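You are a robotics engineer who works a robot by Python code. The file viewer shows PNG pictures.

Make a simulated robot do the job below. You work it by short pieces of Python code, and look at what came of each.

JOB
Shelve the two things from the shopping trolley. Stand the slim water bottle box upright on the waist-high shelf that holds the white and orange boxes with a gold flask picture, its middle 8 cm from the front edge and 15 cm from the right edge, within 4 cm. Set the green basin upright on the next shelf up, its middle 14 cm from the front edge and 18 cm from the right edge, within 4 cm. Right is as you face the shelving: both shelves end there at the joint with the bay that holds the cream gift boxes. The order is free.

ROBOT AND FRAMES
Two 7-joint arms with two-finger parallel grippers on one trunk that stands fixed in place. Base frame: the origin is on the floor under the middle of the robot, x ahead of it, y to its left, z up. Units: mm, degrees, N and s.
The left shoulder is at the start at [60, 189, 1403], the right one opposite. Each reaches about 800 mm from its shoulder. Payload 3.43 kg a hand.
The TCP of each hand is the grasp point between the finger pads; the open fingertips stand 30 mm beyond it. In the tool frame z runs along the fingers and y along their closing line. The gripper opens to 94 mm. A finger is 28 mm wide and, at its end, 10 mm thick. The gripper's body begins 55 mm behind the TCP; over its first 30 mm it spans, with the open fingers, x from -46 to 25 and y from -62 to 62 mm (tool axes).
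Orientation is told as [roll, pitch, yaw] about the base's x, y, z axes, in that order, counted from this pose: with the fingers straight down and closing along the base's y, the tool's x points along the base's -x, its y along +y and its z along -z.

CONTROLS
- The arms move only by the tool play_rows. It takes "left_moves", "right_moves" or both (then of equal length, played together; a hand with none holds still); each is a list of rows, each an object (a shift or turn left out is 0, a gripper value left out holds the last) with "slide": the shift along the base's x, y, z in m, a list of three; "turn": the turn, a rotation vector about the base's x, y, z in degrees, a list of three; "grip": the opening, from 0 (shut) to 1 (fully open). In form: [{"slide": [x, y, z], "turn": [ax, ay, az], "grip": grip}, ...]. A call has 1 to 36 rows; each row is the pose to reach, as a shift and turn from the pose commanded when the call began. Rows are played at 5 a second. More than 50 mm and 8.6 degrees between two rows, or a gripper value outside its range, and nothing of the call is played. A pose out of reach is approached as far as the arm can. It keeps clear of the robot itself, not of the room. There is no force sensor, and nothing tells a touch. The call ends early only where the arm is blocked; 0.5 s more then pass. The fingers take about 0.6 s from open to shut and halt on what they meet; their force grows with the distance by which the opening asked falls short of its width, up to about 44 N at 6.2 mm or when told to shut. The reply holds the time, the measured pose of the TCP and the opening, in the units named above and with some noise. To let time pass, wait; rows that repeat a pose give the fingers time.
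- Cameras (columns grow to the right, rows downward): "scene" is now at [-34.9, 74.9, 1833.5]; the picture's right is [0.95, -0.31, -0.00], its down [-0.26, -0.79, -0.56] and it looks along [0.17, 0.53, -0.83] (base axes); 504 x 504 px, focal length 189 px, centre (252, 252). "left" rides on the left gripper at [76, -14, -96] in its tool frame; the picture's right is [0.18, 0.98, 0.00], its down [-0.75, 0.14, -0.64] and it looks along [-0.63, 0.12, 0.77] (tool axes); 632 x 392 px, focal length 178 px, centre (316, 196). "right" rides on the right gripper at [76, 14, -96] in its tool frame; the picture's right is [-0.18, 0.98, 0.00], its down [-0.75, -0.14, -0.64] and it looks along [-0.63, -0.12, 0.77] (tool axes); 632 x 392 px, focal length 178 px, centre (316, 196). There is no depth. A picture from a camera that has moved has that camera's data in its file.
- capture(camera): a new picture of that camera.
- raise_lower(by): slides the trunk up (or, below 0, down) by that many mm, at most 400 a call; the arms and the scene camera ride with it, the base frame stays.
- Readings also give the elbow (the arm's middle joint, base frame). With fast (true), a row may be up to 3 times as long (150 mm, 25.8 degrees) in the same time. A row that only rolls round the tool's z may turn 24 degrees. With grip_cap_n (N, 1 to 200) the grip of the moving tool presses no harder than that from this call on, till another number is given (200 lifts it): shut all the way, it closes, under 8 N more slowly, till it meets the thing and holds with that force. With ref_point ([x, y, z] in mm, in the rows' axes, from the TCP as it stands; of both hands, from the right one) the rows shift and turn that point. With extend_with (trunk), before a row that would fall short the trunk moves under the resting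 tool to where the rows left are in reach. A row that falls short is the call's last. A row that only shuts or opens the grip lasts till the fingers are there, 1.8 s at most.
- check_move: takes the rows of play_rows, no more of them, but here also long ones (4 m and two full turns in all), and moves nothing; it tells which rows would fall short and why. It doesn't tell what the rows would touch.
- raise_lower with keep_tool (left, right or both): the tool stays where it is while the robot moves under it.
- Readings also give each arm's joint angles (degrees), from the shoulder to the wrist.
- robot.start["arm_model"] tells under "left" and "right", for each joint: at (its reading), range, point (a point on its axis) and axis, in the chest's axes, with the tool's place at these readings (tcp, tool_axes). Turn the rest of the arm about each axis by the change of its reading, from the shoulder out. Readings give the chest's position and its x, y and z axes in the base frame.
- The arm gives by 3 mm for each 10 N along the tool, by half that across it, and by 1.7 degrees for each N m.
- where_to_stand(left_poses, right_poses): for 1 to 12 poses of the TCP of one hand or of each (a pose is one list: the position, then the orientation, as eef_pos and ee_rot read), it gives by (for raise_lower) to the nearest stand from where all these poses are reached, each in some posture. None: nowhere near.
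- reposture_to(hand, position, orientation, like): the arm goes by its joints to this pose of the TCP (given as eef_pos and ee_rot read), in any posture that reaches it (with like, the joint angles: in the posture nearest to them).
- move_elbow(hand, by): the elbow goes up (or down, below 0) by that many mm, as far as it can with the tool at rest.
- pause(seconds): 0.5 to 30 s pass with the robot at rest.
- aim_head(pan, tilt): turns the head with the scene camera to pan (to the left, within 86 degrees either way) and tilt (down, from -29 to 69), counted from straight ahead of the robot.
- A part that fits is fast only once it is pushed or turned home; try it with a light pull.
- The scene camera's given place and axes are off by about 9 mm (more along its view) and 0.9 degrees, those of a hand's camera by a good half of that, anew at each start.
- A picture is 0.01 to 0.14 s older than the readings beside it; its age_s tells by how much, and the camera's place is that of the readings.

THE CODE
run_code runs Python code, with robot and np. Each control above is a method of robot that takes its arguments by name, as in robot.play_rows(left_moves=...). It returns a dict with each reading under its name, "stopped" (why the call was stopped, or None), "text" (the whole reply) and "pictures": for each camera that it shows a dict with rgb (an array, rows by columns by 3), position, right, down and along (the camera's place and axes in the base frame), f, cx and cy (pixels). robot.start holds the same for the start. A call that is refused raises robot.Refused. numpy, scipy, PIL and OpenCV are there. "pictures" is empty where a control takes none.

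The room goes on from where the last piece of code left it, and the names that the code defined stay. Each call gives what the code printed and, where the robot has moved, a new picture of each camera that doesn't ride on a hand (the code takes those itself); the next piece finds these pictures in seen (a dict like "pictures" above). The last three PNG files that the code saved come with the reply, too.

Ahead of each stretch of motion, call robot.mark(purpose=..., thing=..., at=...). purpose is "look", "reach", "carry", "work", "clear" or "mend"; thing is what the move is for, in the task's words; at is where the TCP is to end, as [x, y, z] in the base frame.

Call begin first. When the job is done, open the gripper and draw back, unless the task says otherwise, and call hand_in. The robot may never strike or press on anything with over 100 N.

Request:
begin()

```text
The code runs in /workdir/runs/start0.
time_s: 0.0
left_eef_pos: [253.3, 326.1, 1370.5]
left_ee_rot: [0.1, -0.1, 0.0]
left_finger_gap: 93.9
left_joint angles: [35.6, -6.7, 3.1, 133.1, 0.0, 50.5, -35.6]
left_elbow: [67.2, 191.0, 1719.0]
right_eef_pos: [314.9, -253.3, 1369.7]
right_ee_rot: [0.0, 0.0, 0.0]
right_finger_gap: 94.0
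right_joint angles: [14.3, -0.3, -0.6, 130.5, 0.0, 50.5, -14.3]
right_elbow: [89.4, -199.6, 1724.7]
trunk travel left (down, up): [-975.0, 15.0]
chest position: [1.3, 0.3, 1401.2]
chest axes: [[1.0, 0.0, -0.0004], [0.0, 1.0, -0.0001], [0.0004, 0.0001, 1.0]]
head pan, tilt: [71.9, 55.8]
at 0 s; pictures: scene
```

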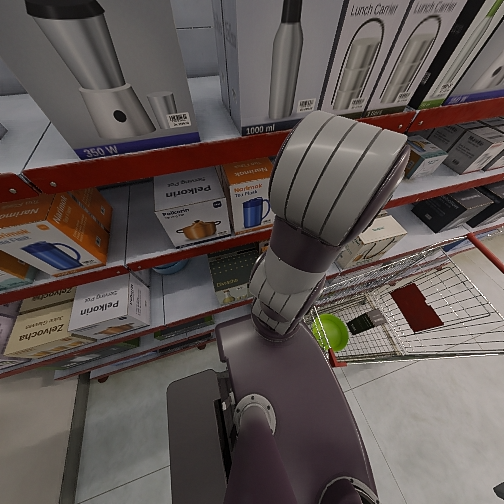

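```python
import json, os
from PIL import Image
print(os.getcwd())
for k,v in robot.start.items():
    if k!='pictures': print(k, v if k!='text' else '')
def save(p,name,scale=2):
    im=Image.fromarray(np.asarray(p['rgb']).astype(np.uint8))
    im=im.resize((im.width*scale,im.height*scale),Image.LANCZOS); im.save(name)
P={}
for c in ['scene','left','right']:
    r=robot.capture(camera=c); p=r['pictures'][c]; P[c]=p
    print(c,{k:v for k,v in p.items() if k!='rgb'})
    save(p,c+'.png')
print([m for m in dir(robot) if not m.startswith('_')])
```

```text
/workdir/runs/start0
stopped None
text 
time_s 0.0
left_eef_pos [253.3, 326.1, 1370.5]
left_ee_rot [0.1, -0.1, 0.0]
left_finger_gap 93.9
left_joint angles [35.6, -6.7, 3.1, 133.1, 0.0, 50.5, -35.6]
left_elbow [67.2, 191.0, 1719.0]
right_eef_pos [314.9, -253.3, 1369.7]
right_ee_rot [0.0, 0.0, 0.0]
right_finger_gap 94.0
right_joint angles [14.3, -0.3, -0.6, 130.5, 0.0, 50.5, -14.3]
right_elbow [89.4, -199.6, 1724.7]
trunk travel left (down, up) [-975.0, 15.0]
chest position [1.3, 0.3, 1401.2]
chest axes [[1.0, 0.0, -0.0004], [0.0, 1.0, -0.0001], [0.0004, 0.0001, 1.0]]
head pan, tilt [71.9, 55.8]
arm_model {'left': {'at': [35.55, -6.73, 3.14, 133.1, 0.0, 50.48, -35.56], 'range': [[-129.0, 129.0], [-18.0, 155.0], [-26.0, 95.0], [2.0, 147.0], [-164.0, 164.0], [-115.0, 55.0], [-172.0, 172.0]], 'point': [[59.5, 188.6, -99.6], [59.5, 188.6, 0.4], [44.3, 177.8, 158.1], [64.3, 192.1, 318.7], [136.6, 243.8, 290.5], [252.1, 326.3, 173.5], [252.1, 326.3, 103.5]], 'axis': [[-0.0004, -0.0001, 1.0], [-0.5815, 0.8136, -0.0001], [-0.5815, 0.8136, -0.0001], [-0.5815, 0.8136, -0.0001], [-0.6279, -0.4487, 0.6359], [-0.5815, 0.8136, -0.0001], [-0.0005, -0.0003, 1.0]], 'slides': [False, False, False, False, False, False, False], 'tcp': [252.2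, 326.4, -31.5], 'tool_axes': [[-1.0, 0.0001, -0.0005], [0.0001, 1.0, 0.0003], [0.0005, 0.0003, -1.0]]}, 'right': {'at': [14.32, -0.27, -0.65, 130.47, -0.01, 50.45, -14.32], 'range': [[-129.0, 129.0], [-18.0, 155.0], [-26.0, 95.0], [2.0, 147.0], [-164.0, 164.0], [-115.0, 55.0], [-172.0, 172.0]], 'point': [[59.5, -189.0, -99.6], [59.5, -189.0, 0.4], [58.7, -188.9, 159.2], [89.7, -196.8, 318.5], [175.8, -218.8, 290.1], [313.3, -253.9, 173.1], [313.3, -253.9, 103.1]], 'axis': [[0.0004, 0.0001, -1.0], [0.2474, 0.9689, 0.0002], [0.2474, 0.9689, 0.0002], [0.2474, 0.9689, 0.0002], [0.7474, -0.1907, -0.6365], [0.2473, 0.9689, 0.0001], [0.0003, 0.0001, -1.0]], 'slides': [False, False, False, False, False, False, False], 'tcp': [313.4, -253.9, -31.9], 'tool_axes': [[-1.0, 0.0, -0.0003], [0.0, 1.0, 0.0001], [0.0003, 0.0001, -1.0]]}}
scene {'position': array([ -34.9,   74.9, 1833.5]), 'right': array([ 9.503e-01, -3.112e-01, -3.000e-04]), 'down': array([-0.2575, -0.7858, -0.5624]), 'along': array([ 0.1748,  0.5345, -0.8269]), 'f': 189.2, 'cx': 252.0, 'cy': 252.0, 'age_s': 0.041}
left {'position': array([ 177. ,  313.4, 1465.6]), 'right': array([-1.850e-01,  9.827e-01, -6.000e-04]), 'down': array([0.7529, 0.1422, 0.6425]), 'along': array([ 0.6315,  0.1184, -0.7663]), 'f': 178.1, 'cx': 316.0, 'cy': 196.0, 'age_s': 0.034}
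right {'position': array([ 236.2, -238.6, 1465.4]), 'right': array([1.841e-01, 9.829e-01, 8.000e-04]), 'down': array([ 0.7536, -0.1417,  0.6419]), 'along': array([ 0.631 , -0.1177, -0.7668]), 'f': 178.1, 'cx': 316.0, 'cy': 196.0, 'age_s': 0.038}
['Refused', 'start']
at 0 s; pictures: scene.png, left.png, right.png
```

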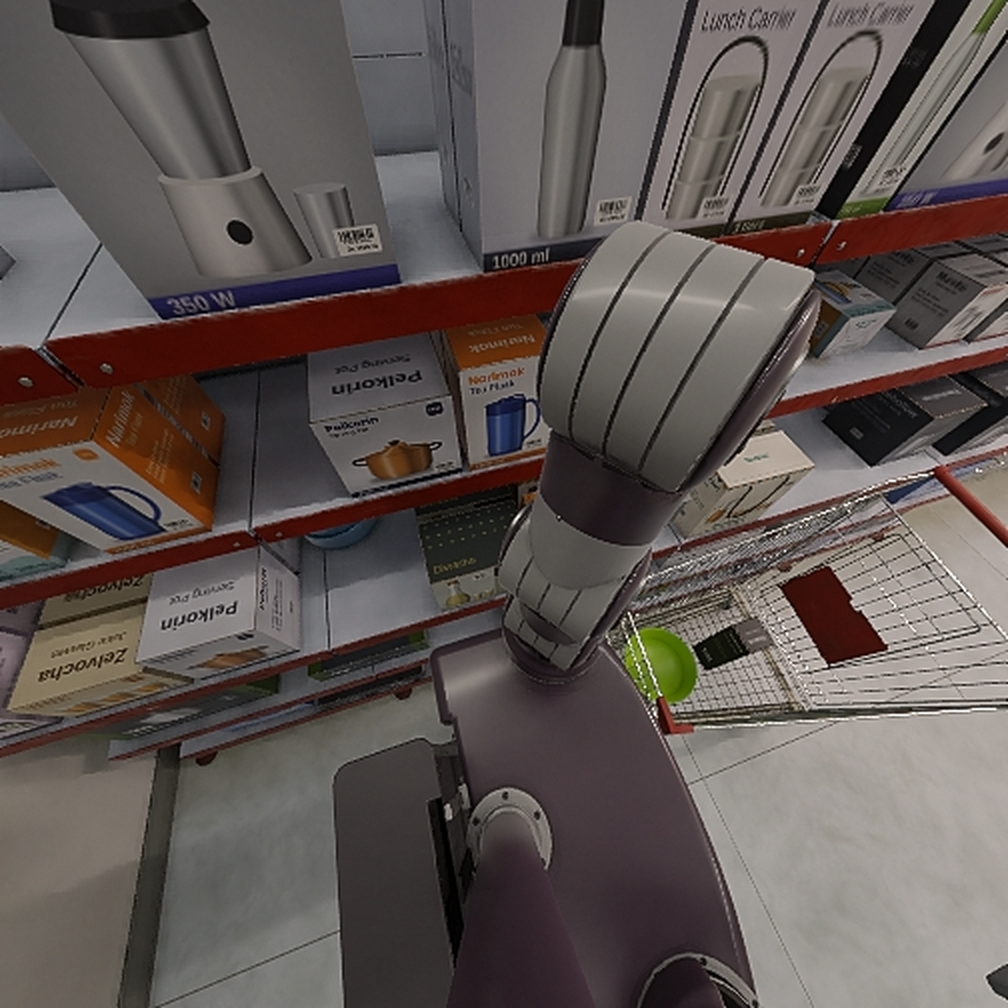

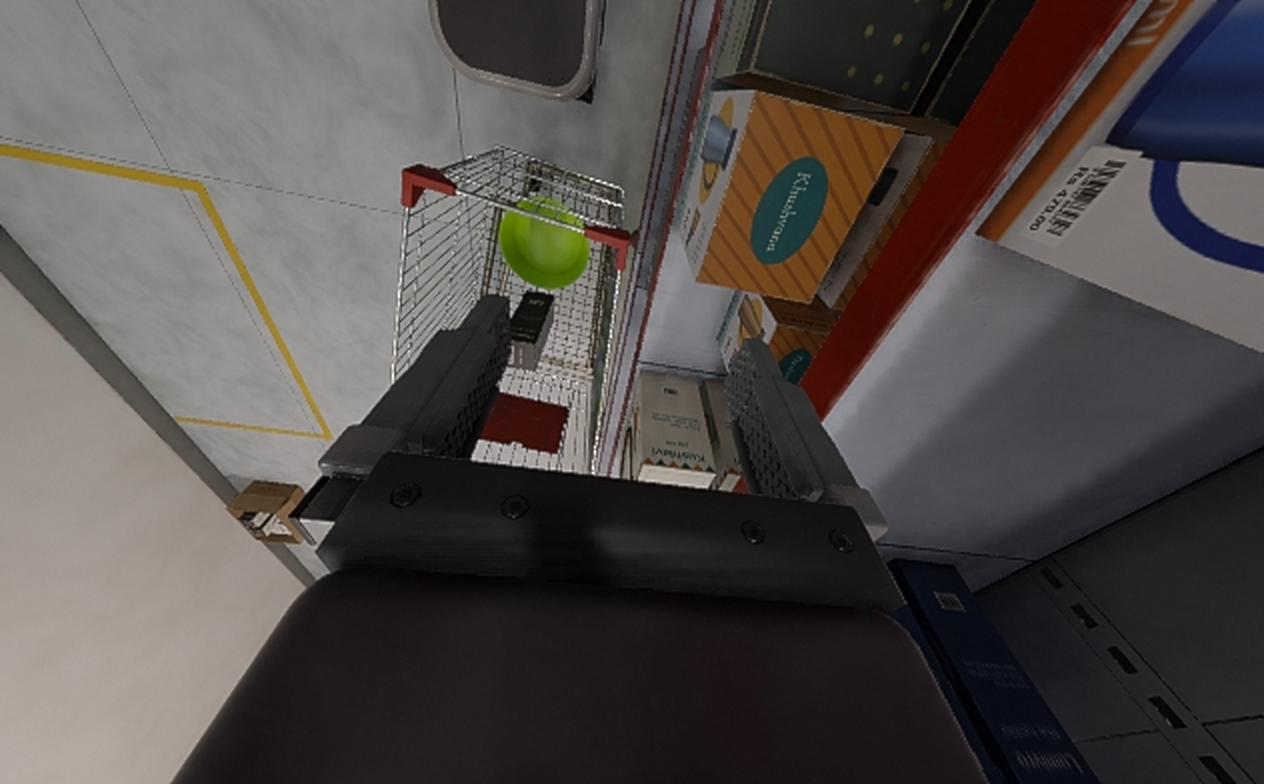

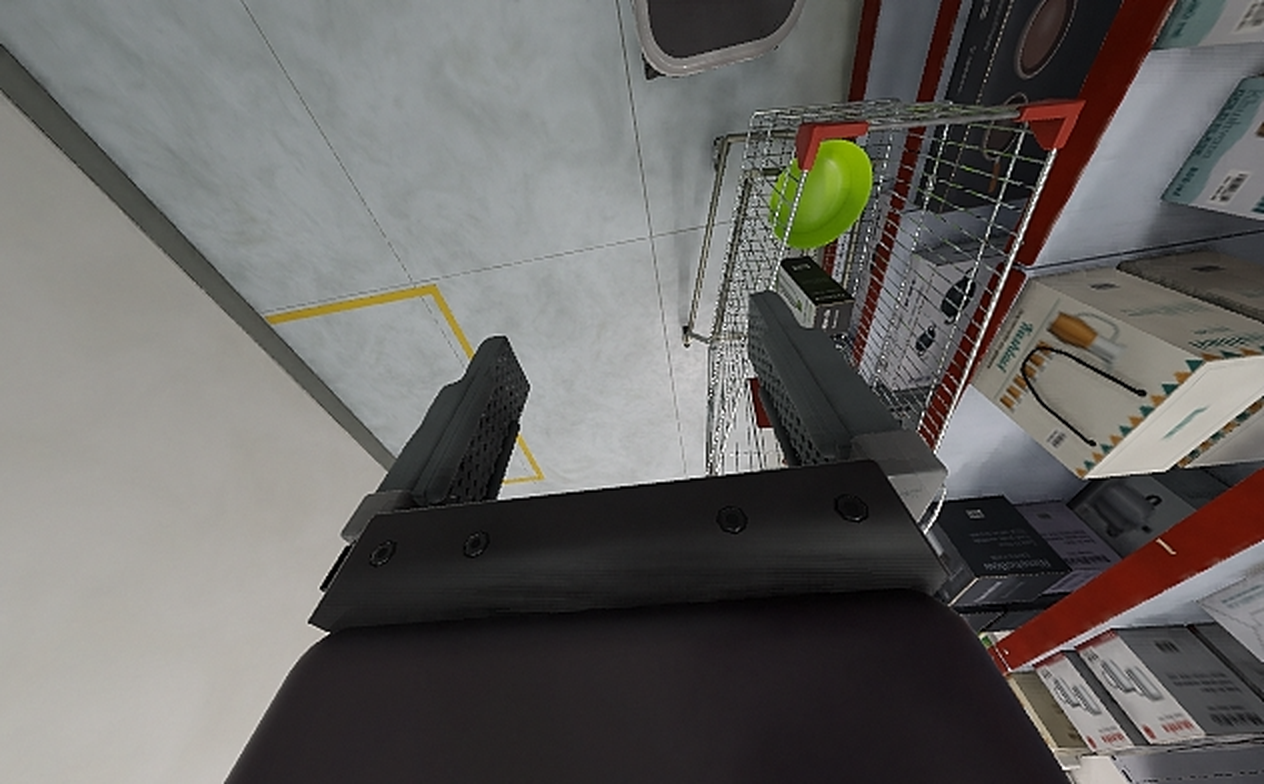

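```python
def ray(p,u,v):
    d=np.array(p['along'])+(u-p['cx'])/p['f']*np.array(p['right'])+(v-p['cy'])/p['f']*np.array(p['down'])
    return np.array(p['position'],float), d/np.linalg.norm(d)
def tri(*obs):
    A=np.zeros((3,3));b=np.zeros(3);R=[]
    for p,u,v in obs:
        o,d=ray(p,u,v);M=np.eye(3)-np.outer(d,d);A+=M;b+=M@o;R.append((o,M))
    X=np.linalg.solve(A,b)
    return X.round(1),[round(float(np.linalg.norm(M@(X-o))),1) for o,M in R]
def onplane(p,u,v,ax,val):
    o,d=ray(p,u,v);return (o+d*(val-o[ax])/d[ax]).round(1)
def proj(p,X):
    d=np.array(X,float)-p['position'];z=d@p['along']
    return np.array([p['cx']+p['f']*(d@p['right'])/z,p['cy']+p['f']*(d@p['down'])/z])
from PIL import ImageDraw
def crop(p,name,u0,v0,u1,v1,s=6,pts=None,grid=10,gain=1.0):
    a=np.clip(np.asarray(p['rgb']).astype(float)*gain,0,255).astype(np.uint8)
    im=Image.fromarray(a).crop((u0,v0,u1,v1)).resize(((u1-u0)*s,(v1-v0)*s),Image.BICUBIC)
    d=ImageDraw.Draw(im)
    if grid:
        for u in range((u0//grid+1)*grid,u1,grid):
            x=(u-u0)*s; d.line([(x,0),(x,6)],fill='yellow'); d.text((x-8,7),str(u),fill='yellow')
        for v in range((v0//grid+1)*grid,v1,grid):
            y=(v-v0)*s; d.line([(0,y),(6,y)],fill='yellow'); d.text((8,y-5),str(v),fill='yellow')
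    if pts is not None:
        for X in pts:
            u,v=proj(p,X); x=(u-u0)*s;y=(v-v0)*s
            d.ellipse([x-2,y-2,x+2,y+2],fill='magenta')
    im.save(name)
robot.mark(purpose='look',thing='shopping trolley and shelves',at=[253,326,1370])
r=robot.aim_head(pan=25,tilt=50)
print(r['text'])
S1=r['pictures'].get('scene') or robot.capture(camera='scene')['pictures']['scene']
print({k:v for k,v in S1.items() if k!='rgb'})
save(S1,'s1.png',3)
```

```text
time_s: 1.6
left_eef_pos: [253.3, 326.1, 1370.5]
left_ee_rot: [0.1, -0.1, 0.0]
left_finger_gap: 93.9
left_joint angles: [35.6, -6.7, 3.1, 133.1, 0.0, 50.5, -35.6]
left_elbow: [67.2, 191.0, 1719.0]
right_eef_pos: [314.9, -253.3, 1369.7]
right_ee_rot: [0.0, 0.0, 0.0]
right_finger_gap: 94.0
right_joint angles: [14.3, -0.3, -0.6, 130.5, 0.0, 50.5, -14.3]
right_elbow: [89.4, -199.6, 1724.7]
trunk travel left (down, up): [-975.0, 15.0]
chest position: [1.3, 0.3, 1401.2]
chest axes: [[1.0, 0.0, -0.0004], [0.0, 1.0, -0.0001], [0.0004, 0.0001, 1.0]]
head pan, tilt: [25.0, 50.0]
{'position': array([  18. ,   36.3, 1841.8]), 'right': array([ 0.4223, -0.9065,  0.    ]), 'down': array([-0.6944, -0.3235, -0.6428]), 'along': array([ 0.5827,  0.2715, -0.766 ]), 'f': 189.2, 'cx': 252.0, 'cy': 252.0, 'age_s': 0.029}
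at 2 s; pictures: scene, s1.png
```

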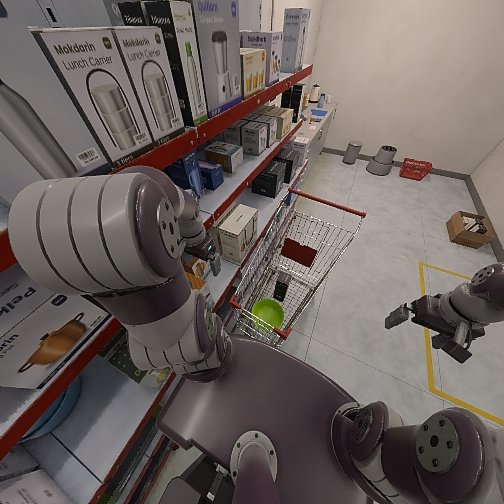

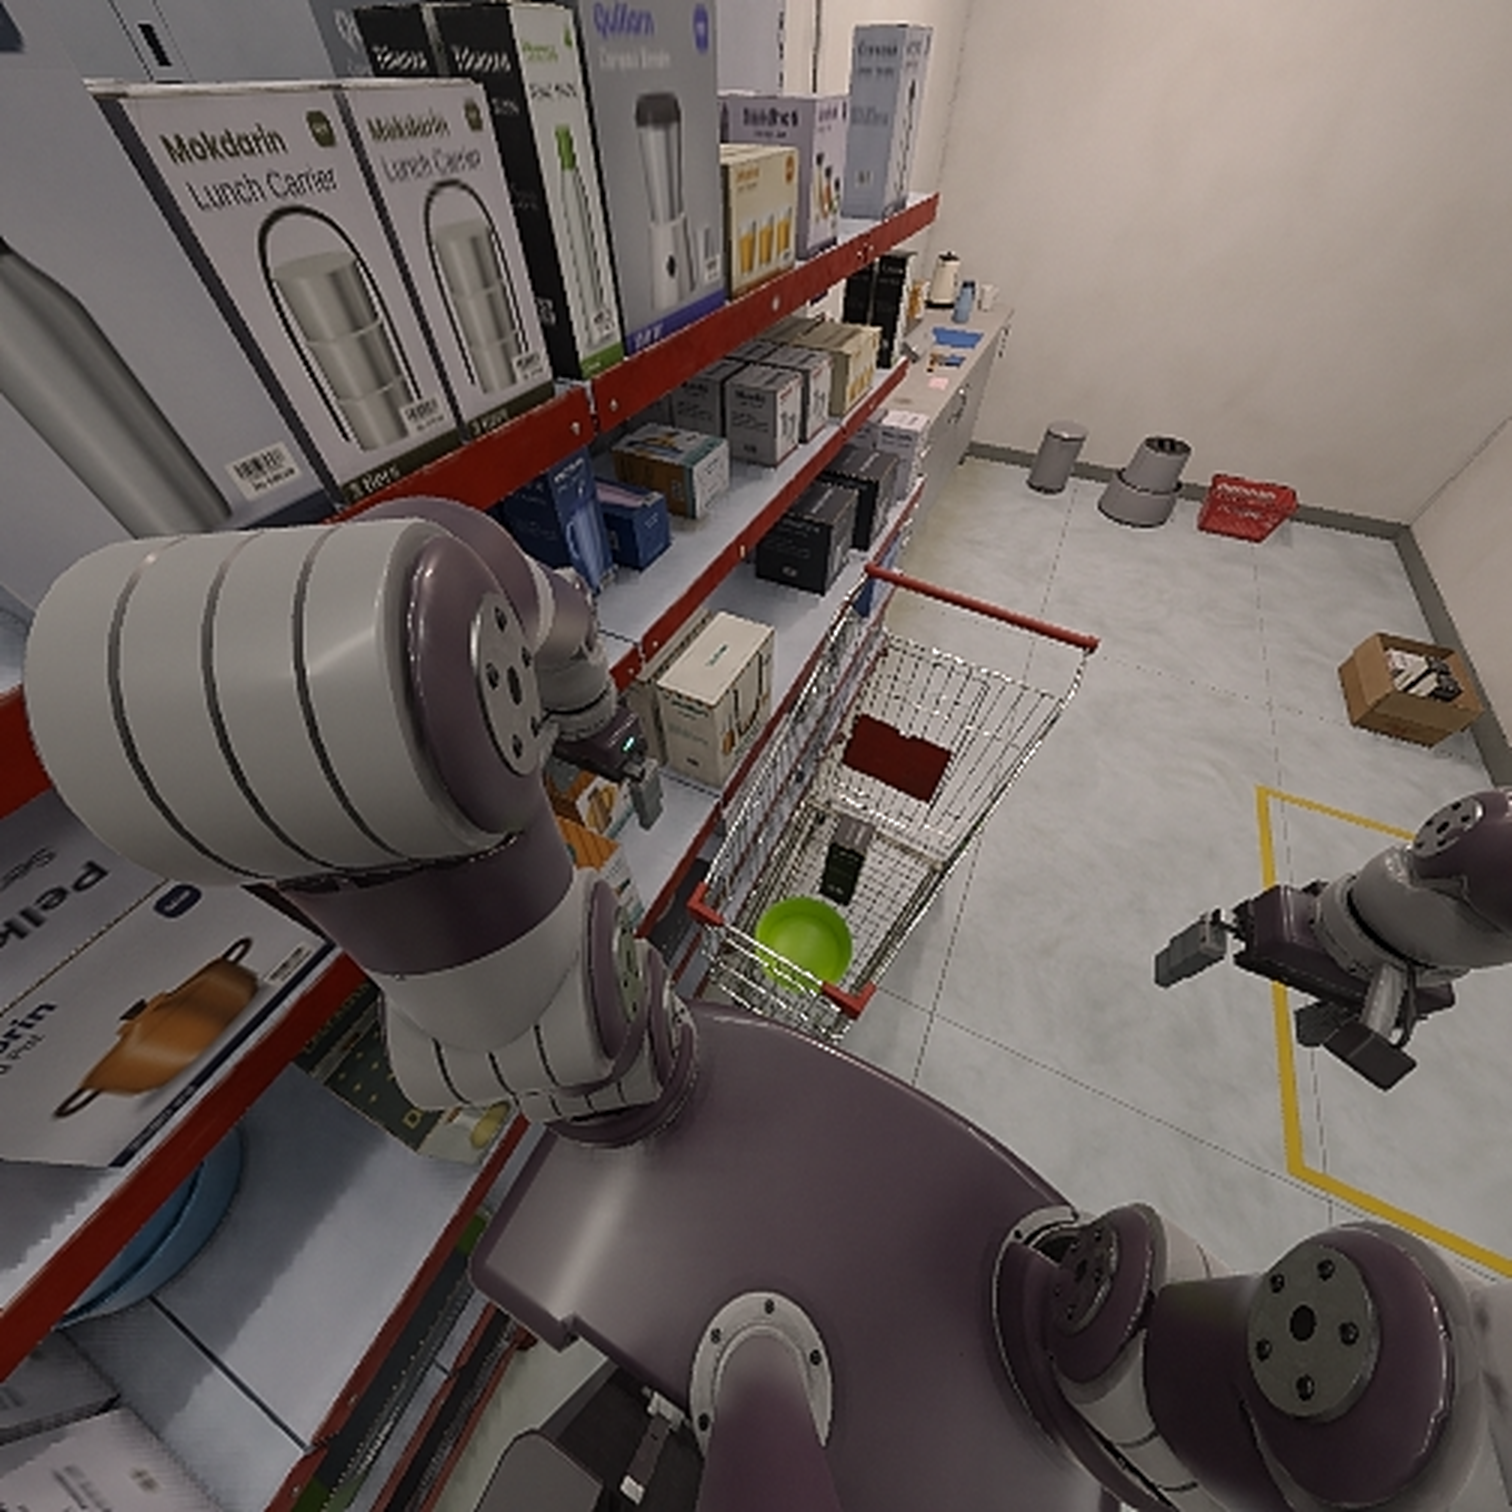

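```python
S0=P['scene'];L0=P['left'];R0=P['right']
crop(S1,'a.png',220,180,380,350,7,gain=1.3)
crop(L0,'b.png',180,60,340,240,6,gain=1.3)
crop(R0,'c.png',330,40,560,240,5,gain=1.3)
```

```text
at 2 s; pictures: a.png, b.png, c.png
```

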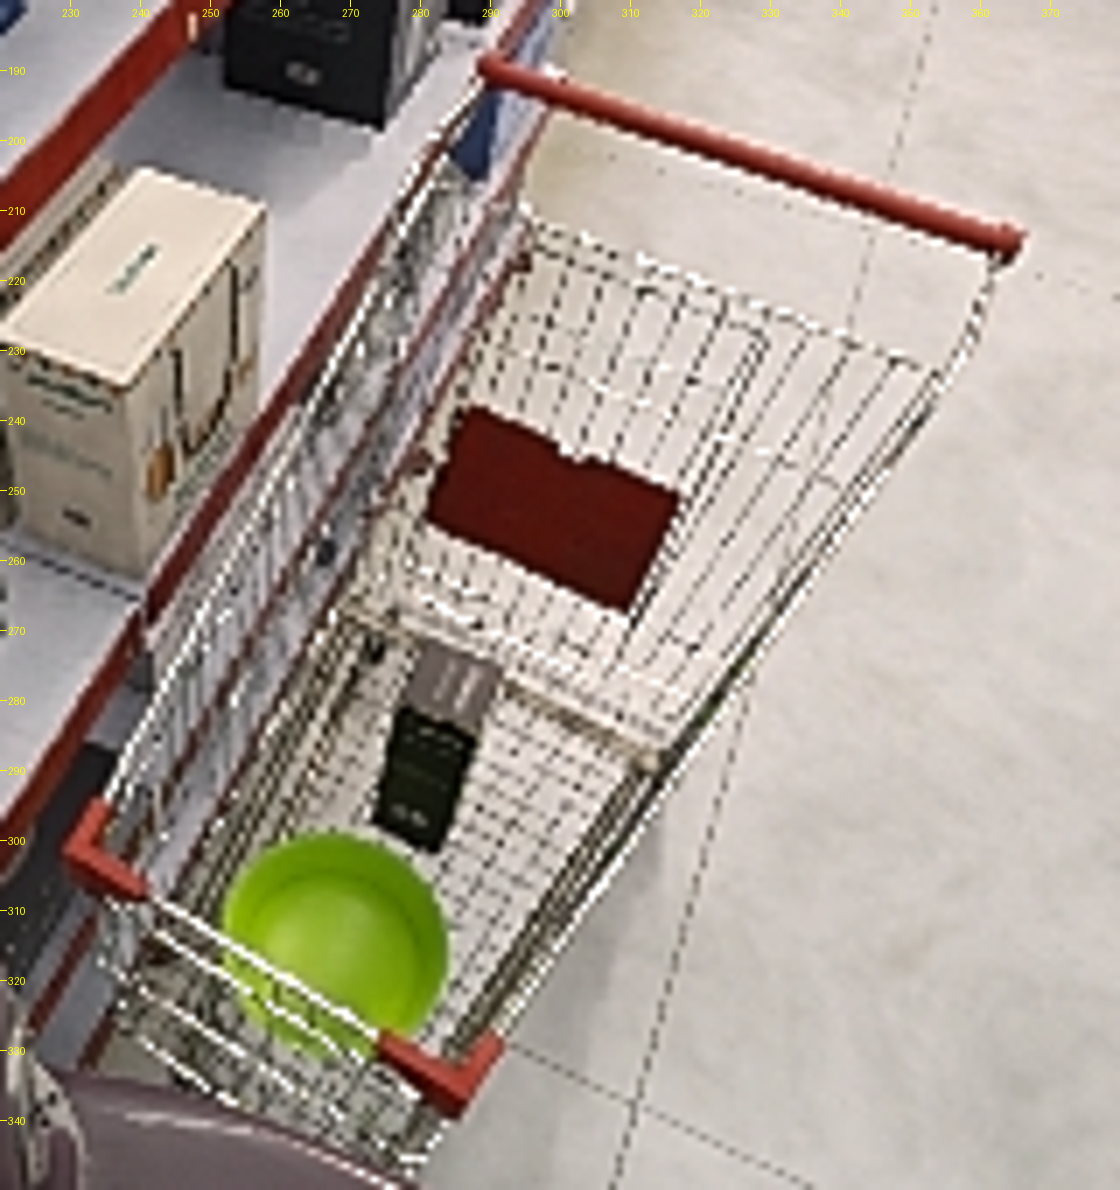

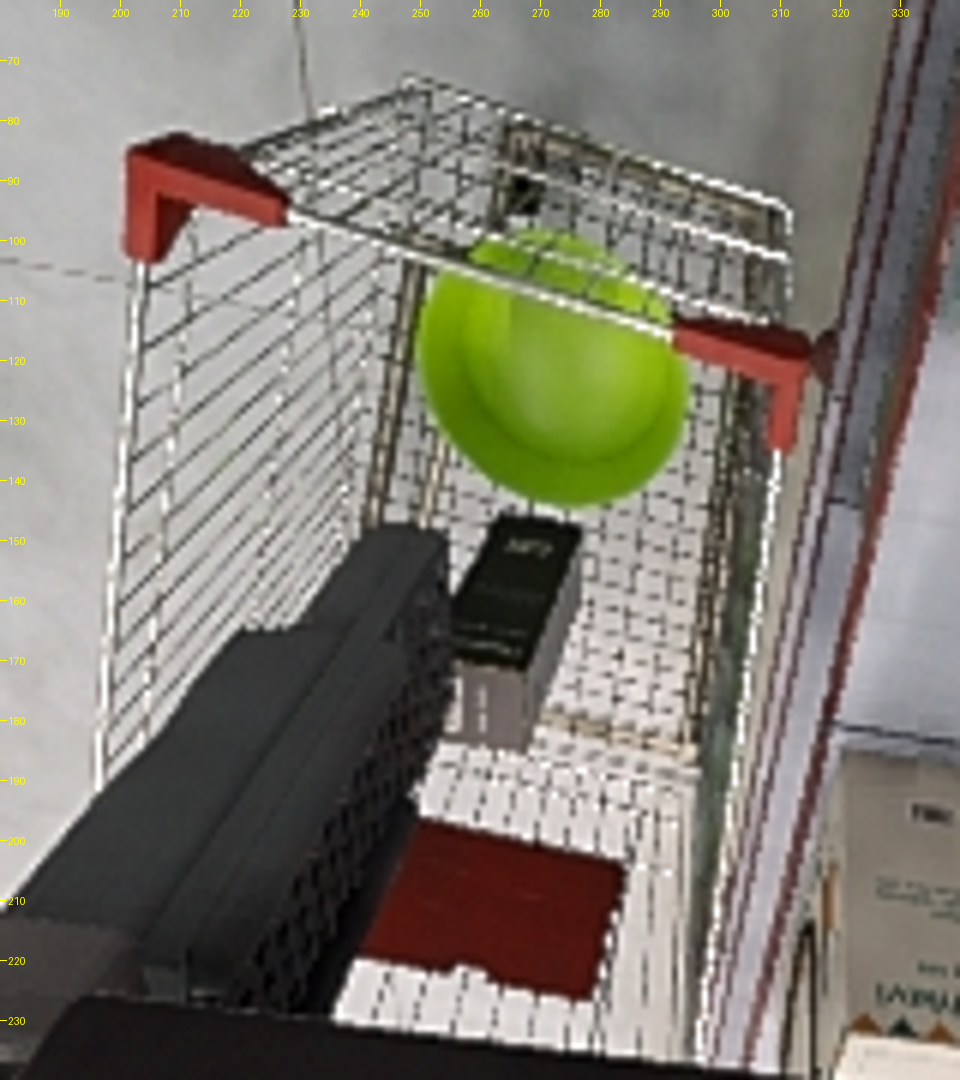

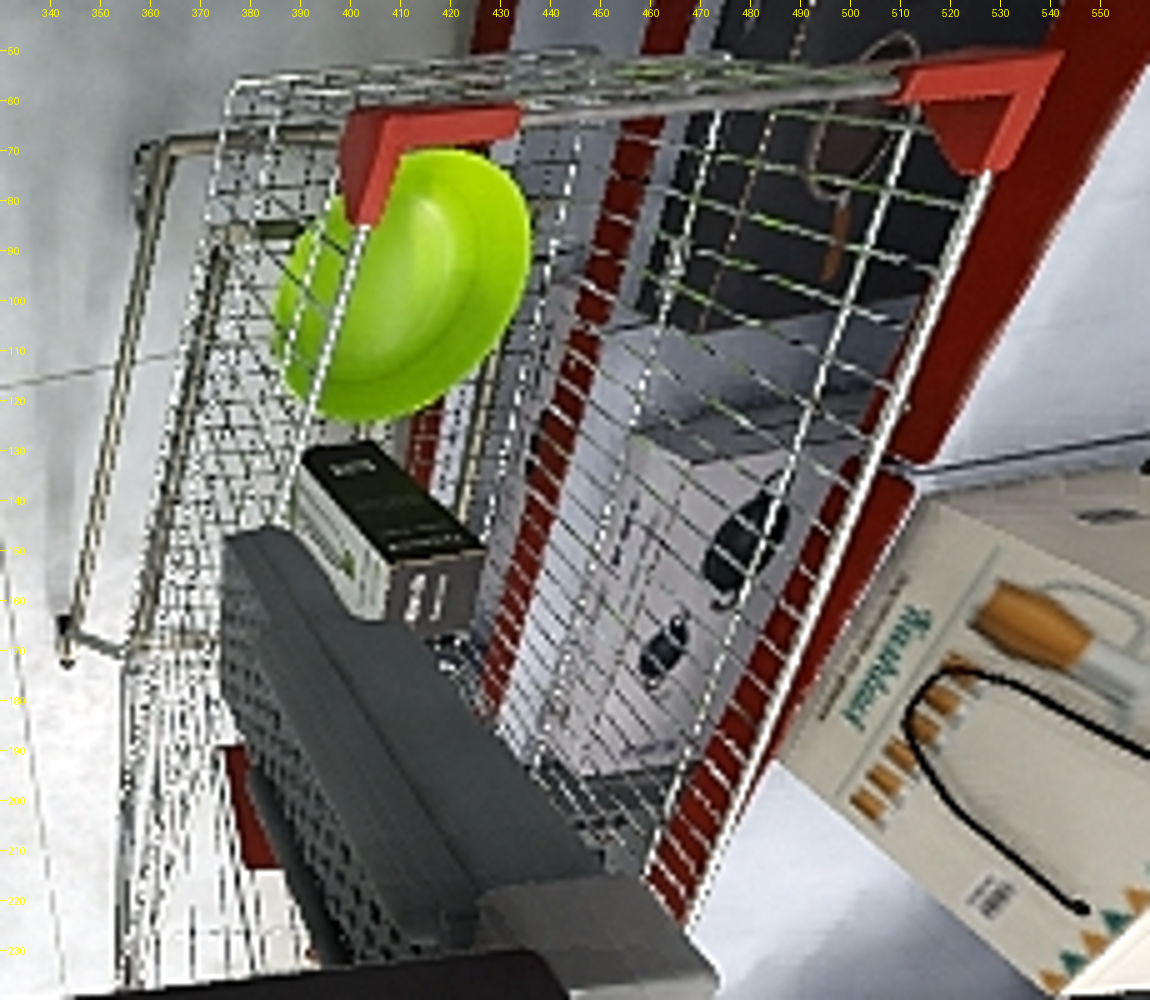

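```python
print('box top near +y',tri((S1,276.6,280.6),(L0,267.5,171.5),(R0,426.8,149.5)))
print('box top near -y',tri((S1,287.8,284.3),(L0,255.5,169.8),(R0,408,152)))
print('box top far +y',tri((S1,280.3,271.5),(L0,267.8,185),(R0,424,165)))
print('box bot near +y',tri((S1,273.2,297.3),(L0,277,147.5),(R0,404.5,128)))
print('box bot near -y',tri((S1,282.7,301.6),(L0,263,145.8),(R0,390.5,129.8)))
print('trolley near -y',tri((S1,285.5,337),(L0,201.8,85),(R0,406,63)))
print('trolley near +y',tri((S1,229.5,301),(L0,314.5,119),(R0,542,51)))
print('basin c',tri((S1,268,314.7),(L0,272,121),(R0,410,97)))
print('joint', tri((S1,240,265.5),(L0,319,181),(R0,511,134)))
crop(S0,'a.png',230,130,504,400,4,gain=1.3)
crop(L0,'b.png',300,0,632,392,3,gain=1.5)
crop(R0,'c.png',420,0,632,392,3,gain=1.5)
```

```text
box top near +y (array([669.8, 170. , 750.1]), [18.7, 7.3, 11.5])
box top near -y (array([688.4, 102.3, 721.9]), [23.5, 8.2, 16.2])
box top far +y (array([749. , 172.7, 750.1]), [18.6, 6.5, 12.2])
box bot near +y (array([667.3, 171.2, 499.4]), [24.5, 10.1, 14.7])
box bot near -y (array([661.2,  93.9, 510.7]), [22.5, 6.2, 17.1])
trolley near -y (array([324.9,   1.4, 862.4]), [13.6, 2.8, 11.4])
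trolley near +y (array([361.4, 339. , 875.6]), [20.6, 10.4, 10.9])
basin c (array([497.9, 149.8, 568.7]), [23.2, 9.5, 14.7])
joint (array([615.8, 408.1, 839.8]), [23.0, 6.5, 16.5])
at 2 s; pictures: a.png, b.png, c.png
```

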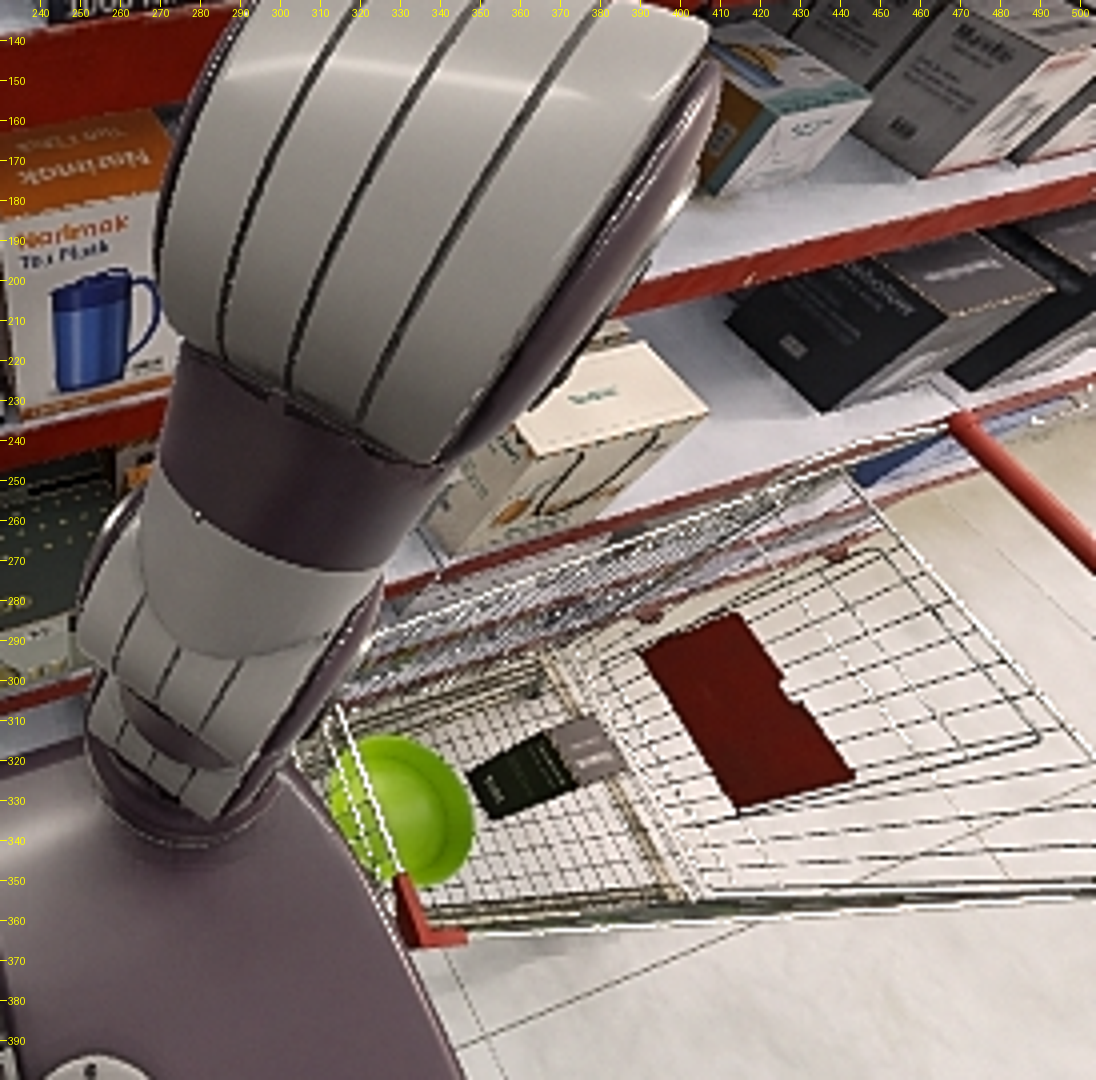

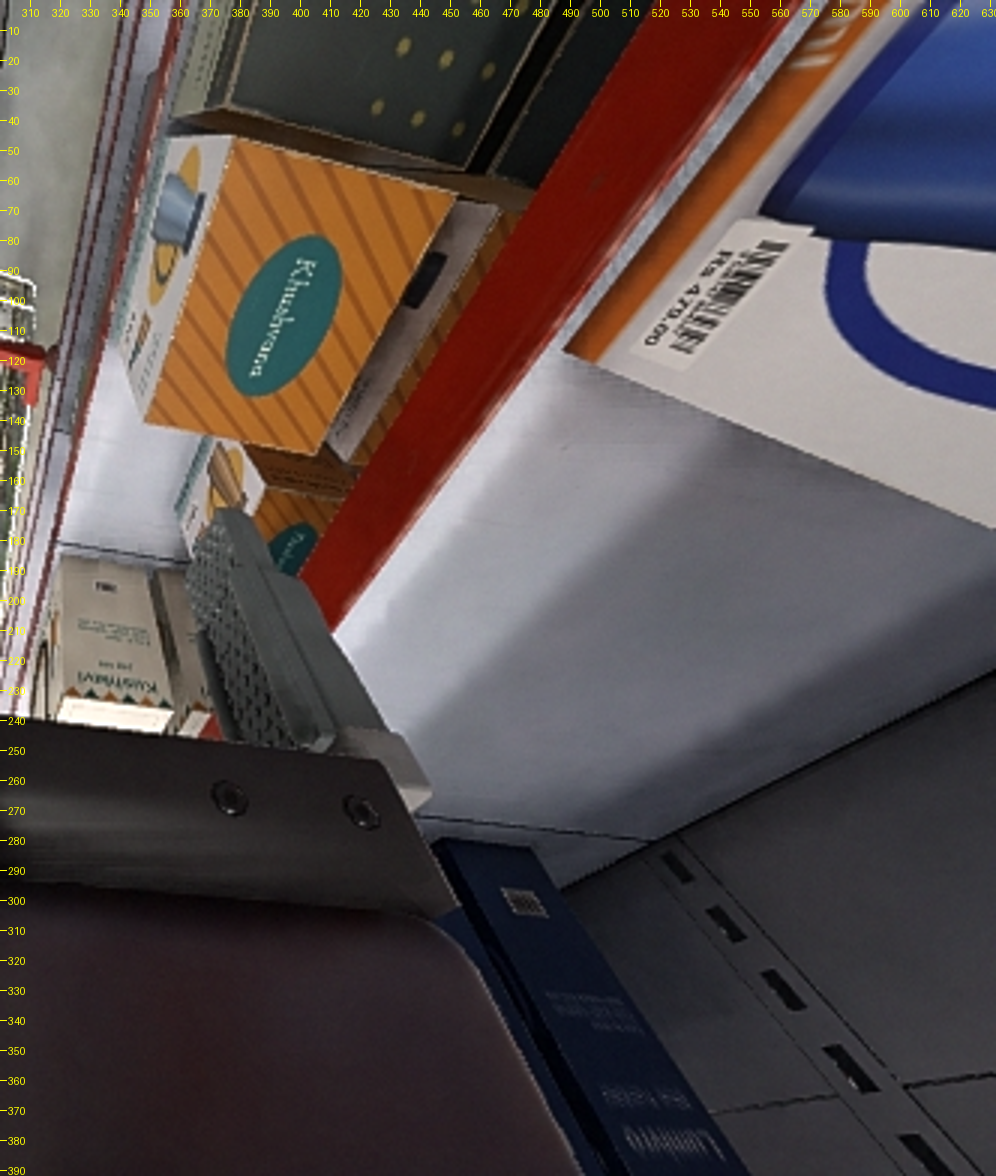

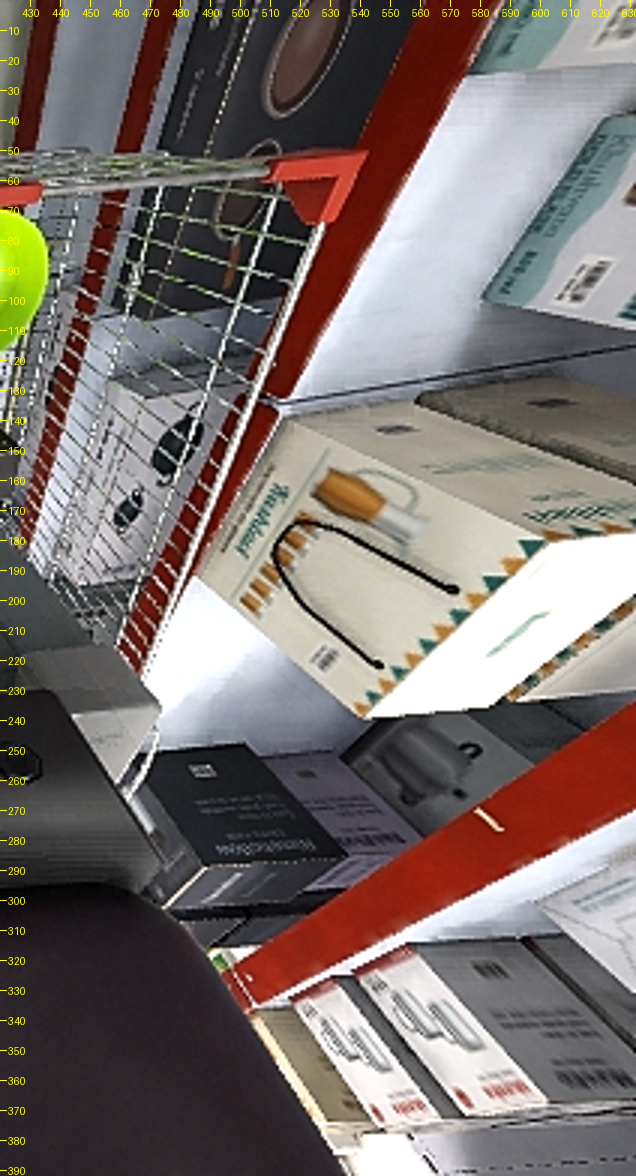

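```python
crop(S1,'a.png',150,90,300,290,6,gain=1.3)
crop(S0,'b.png',0,140,290,340,5,gain=1.3,grid=20)
crop(S1,'c.png',370,230,504,420,6,gain=1.2)
```

```text
at 2 s; pictures: a.png, b.png, c.png
```

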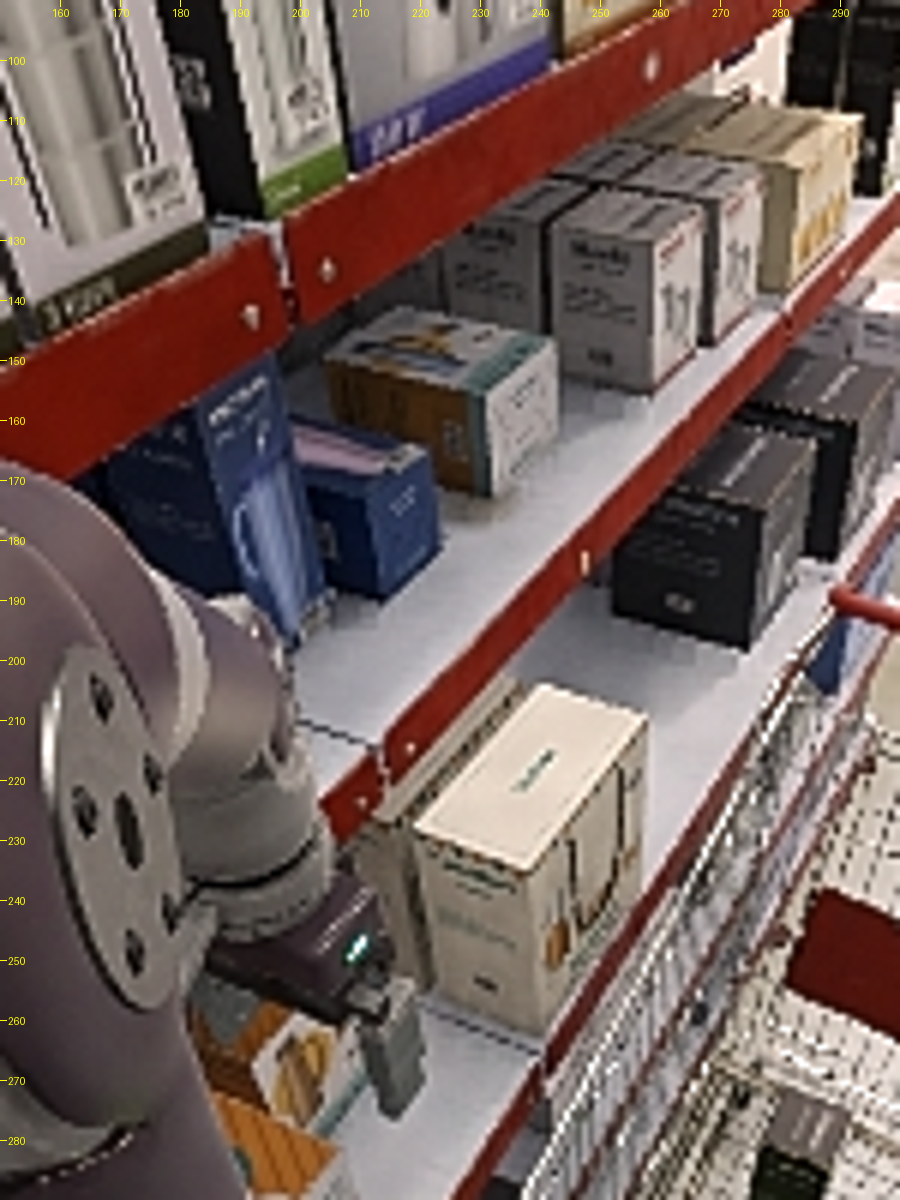

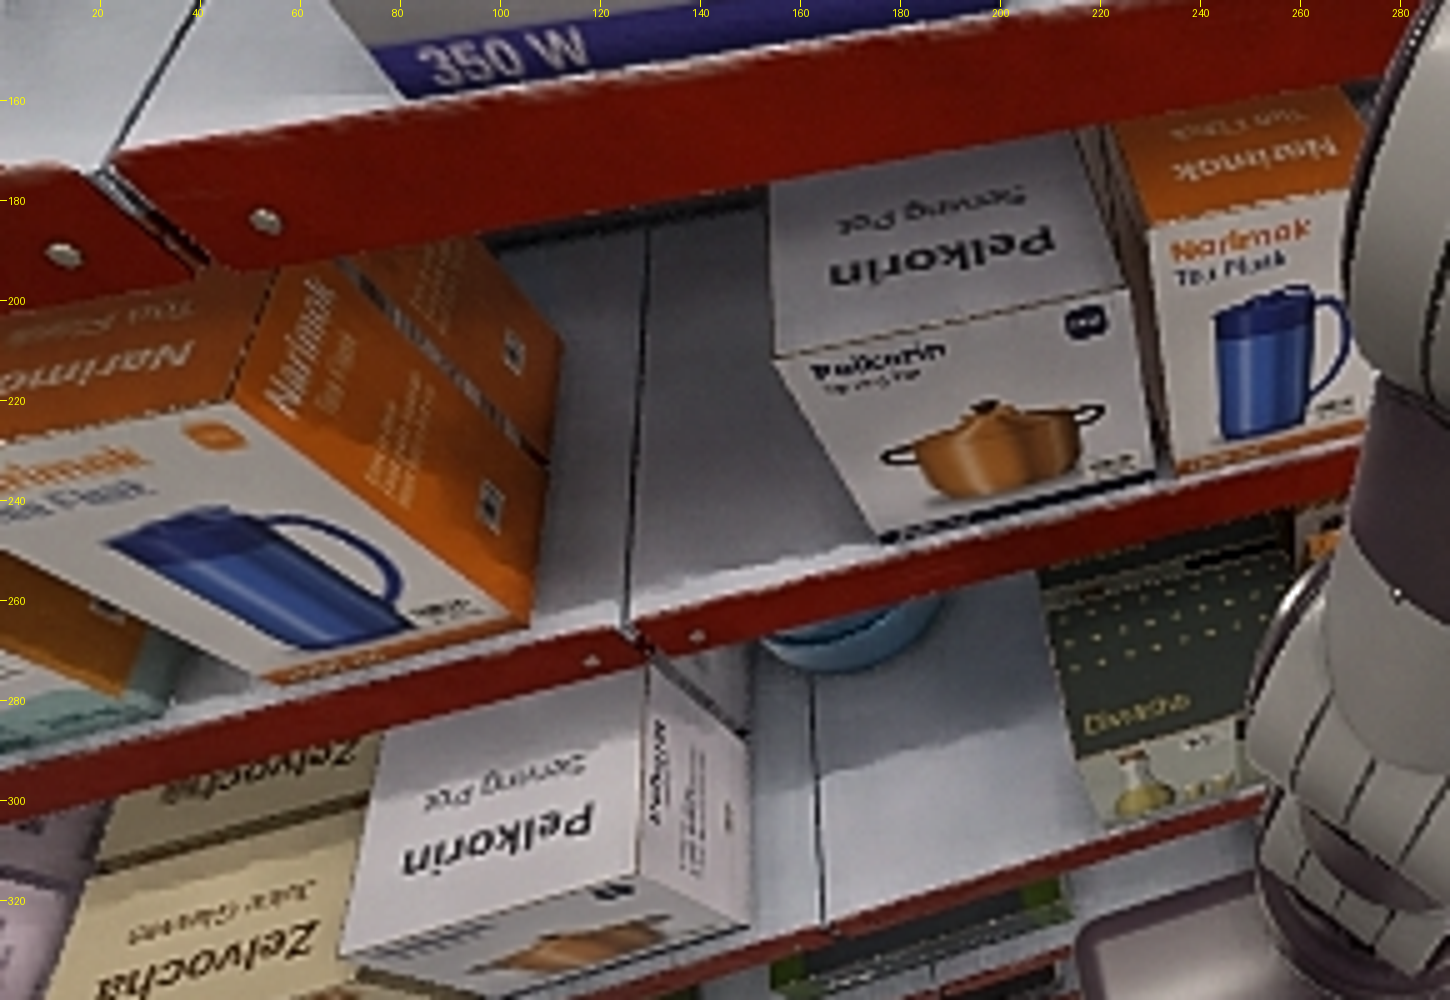

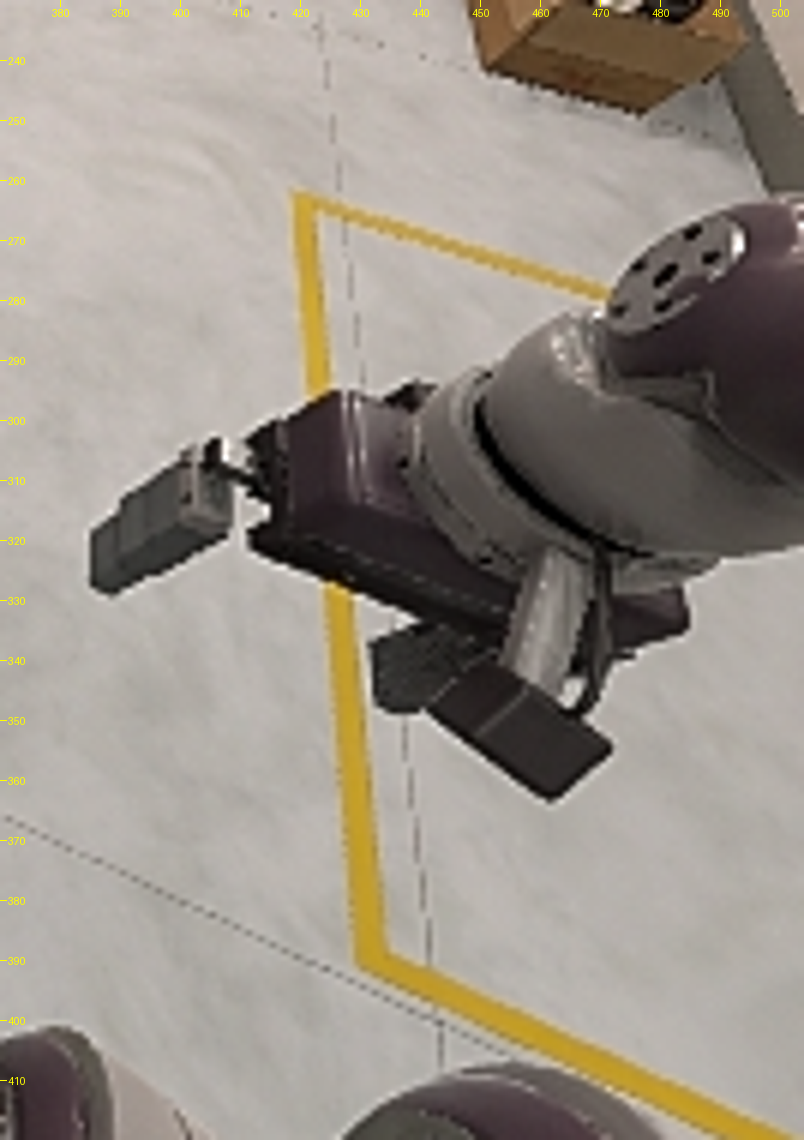

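```python
def patches(lst,name,h=12,s=10,gain=1.3,cols=5):
    rows=(len(lst)+cols-1)//cols; W=2*h*s
    im=Image.new('RGB',(cols*(W+4),rows*(W+4)))
    for i,(p,u,v) in enumerate(lst):
        a=np.clip(np.asarray(p['rgb']).astype(float)*gain,0,255).astype(np.uint8)
        t=Image.fromarray(a).transform((W,W),Image.EXTENT,(u-h,v-h,u+h,v+h),Image.BICUBIC)
        d=ImageDraw.Draw(t); c=W//2
        for a0,a1 in((-14,-4),(4,14)):
            d.line([(c+a0,c),(c+a1,c)],fill='cyan'); d.line([(c,c+a0),(c,c+a1)],fill='cyan')
        d.text((3,3),f'{i}: {u:.1f},{v:.1f}',fill='yellow')
        im.paste(t,((i%cols)*(W+4),(i//cols)*(W+4)))
    im.save(name)
lst=[(S1,429.3,390.8),(L0,101.5,92),(R0,218.5,142),(S1,418.5,262),(L0,165.5,219),
(R0,271.5,240.5),(S1,443.3,400.3),(L0,85,85.5),(R0,206.5,141.5),(S1,310.5,338),
(R0,325.5,118.5),(S0,347.5,390.5),(S1,219.2,227.5),(S0,358.5,234.5),(R0,603,180.5),
(S1,236.3,235.3),(S0,363.5,244.5),(R0,604,181),(L0,319.5,241),(S1,258,209.3),(S0,407,232.5),(R0,542,239),(S1,240,262),(R0,515,140),(L0,321,185.5)]
patches(lst,'a.png')
```

```text
at 2 s; pictures: a.png
```

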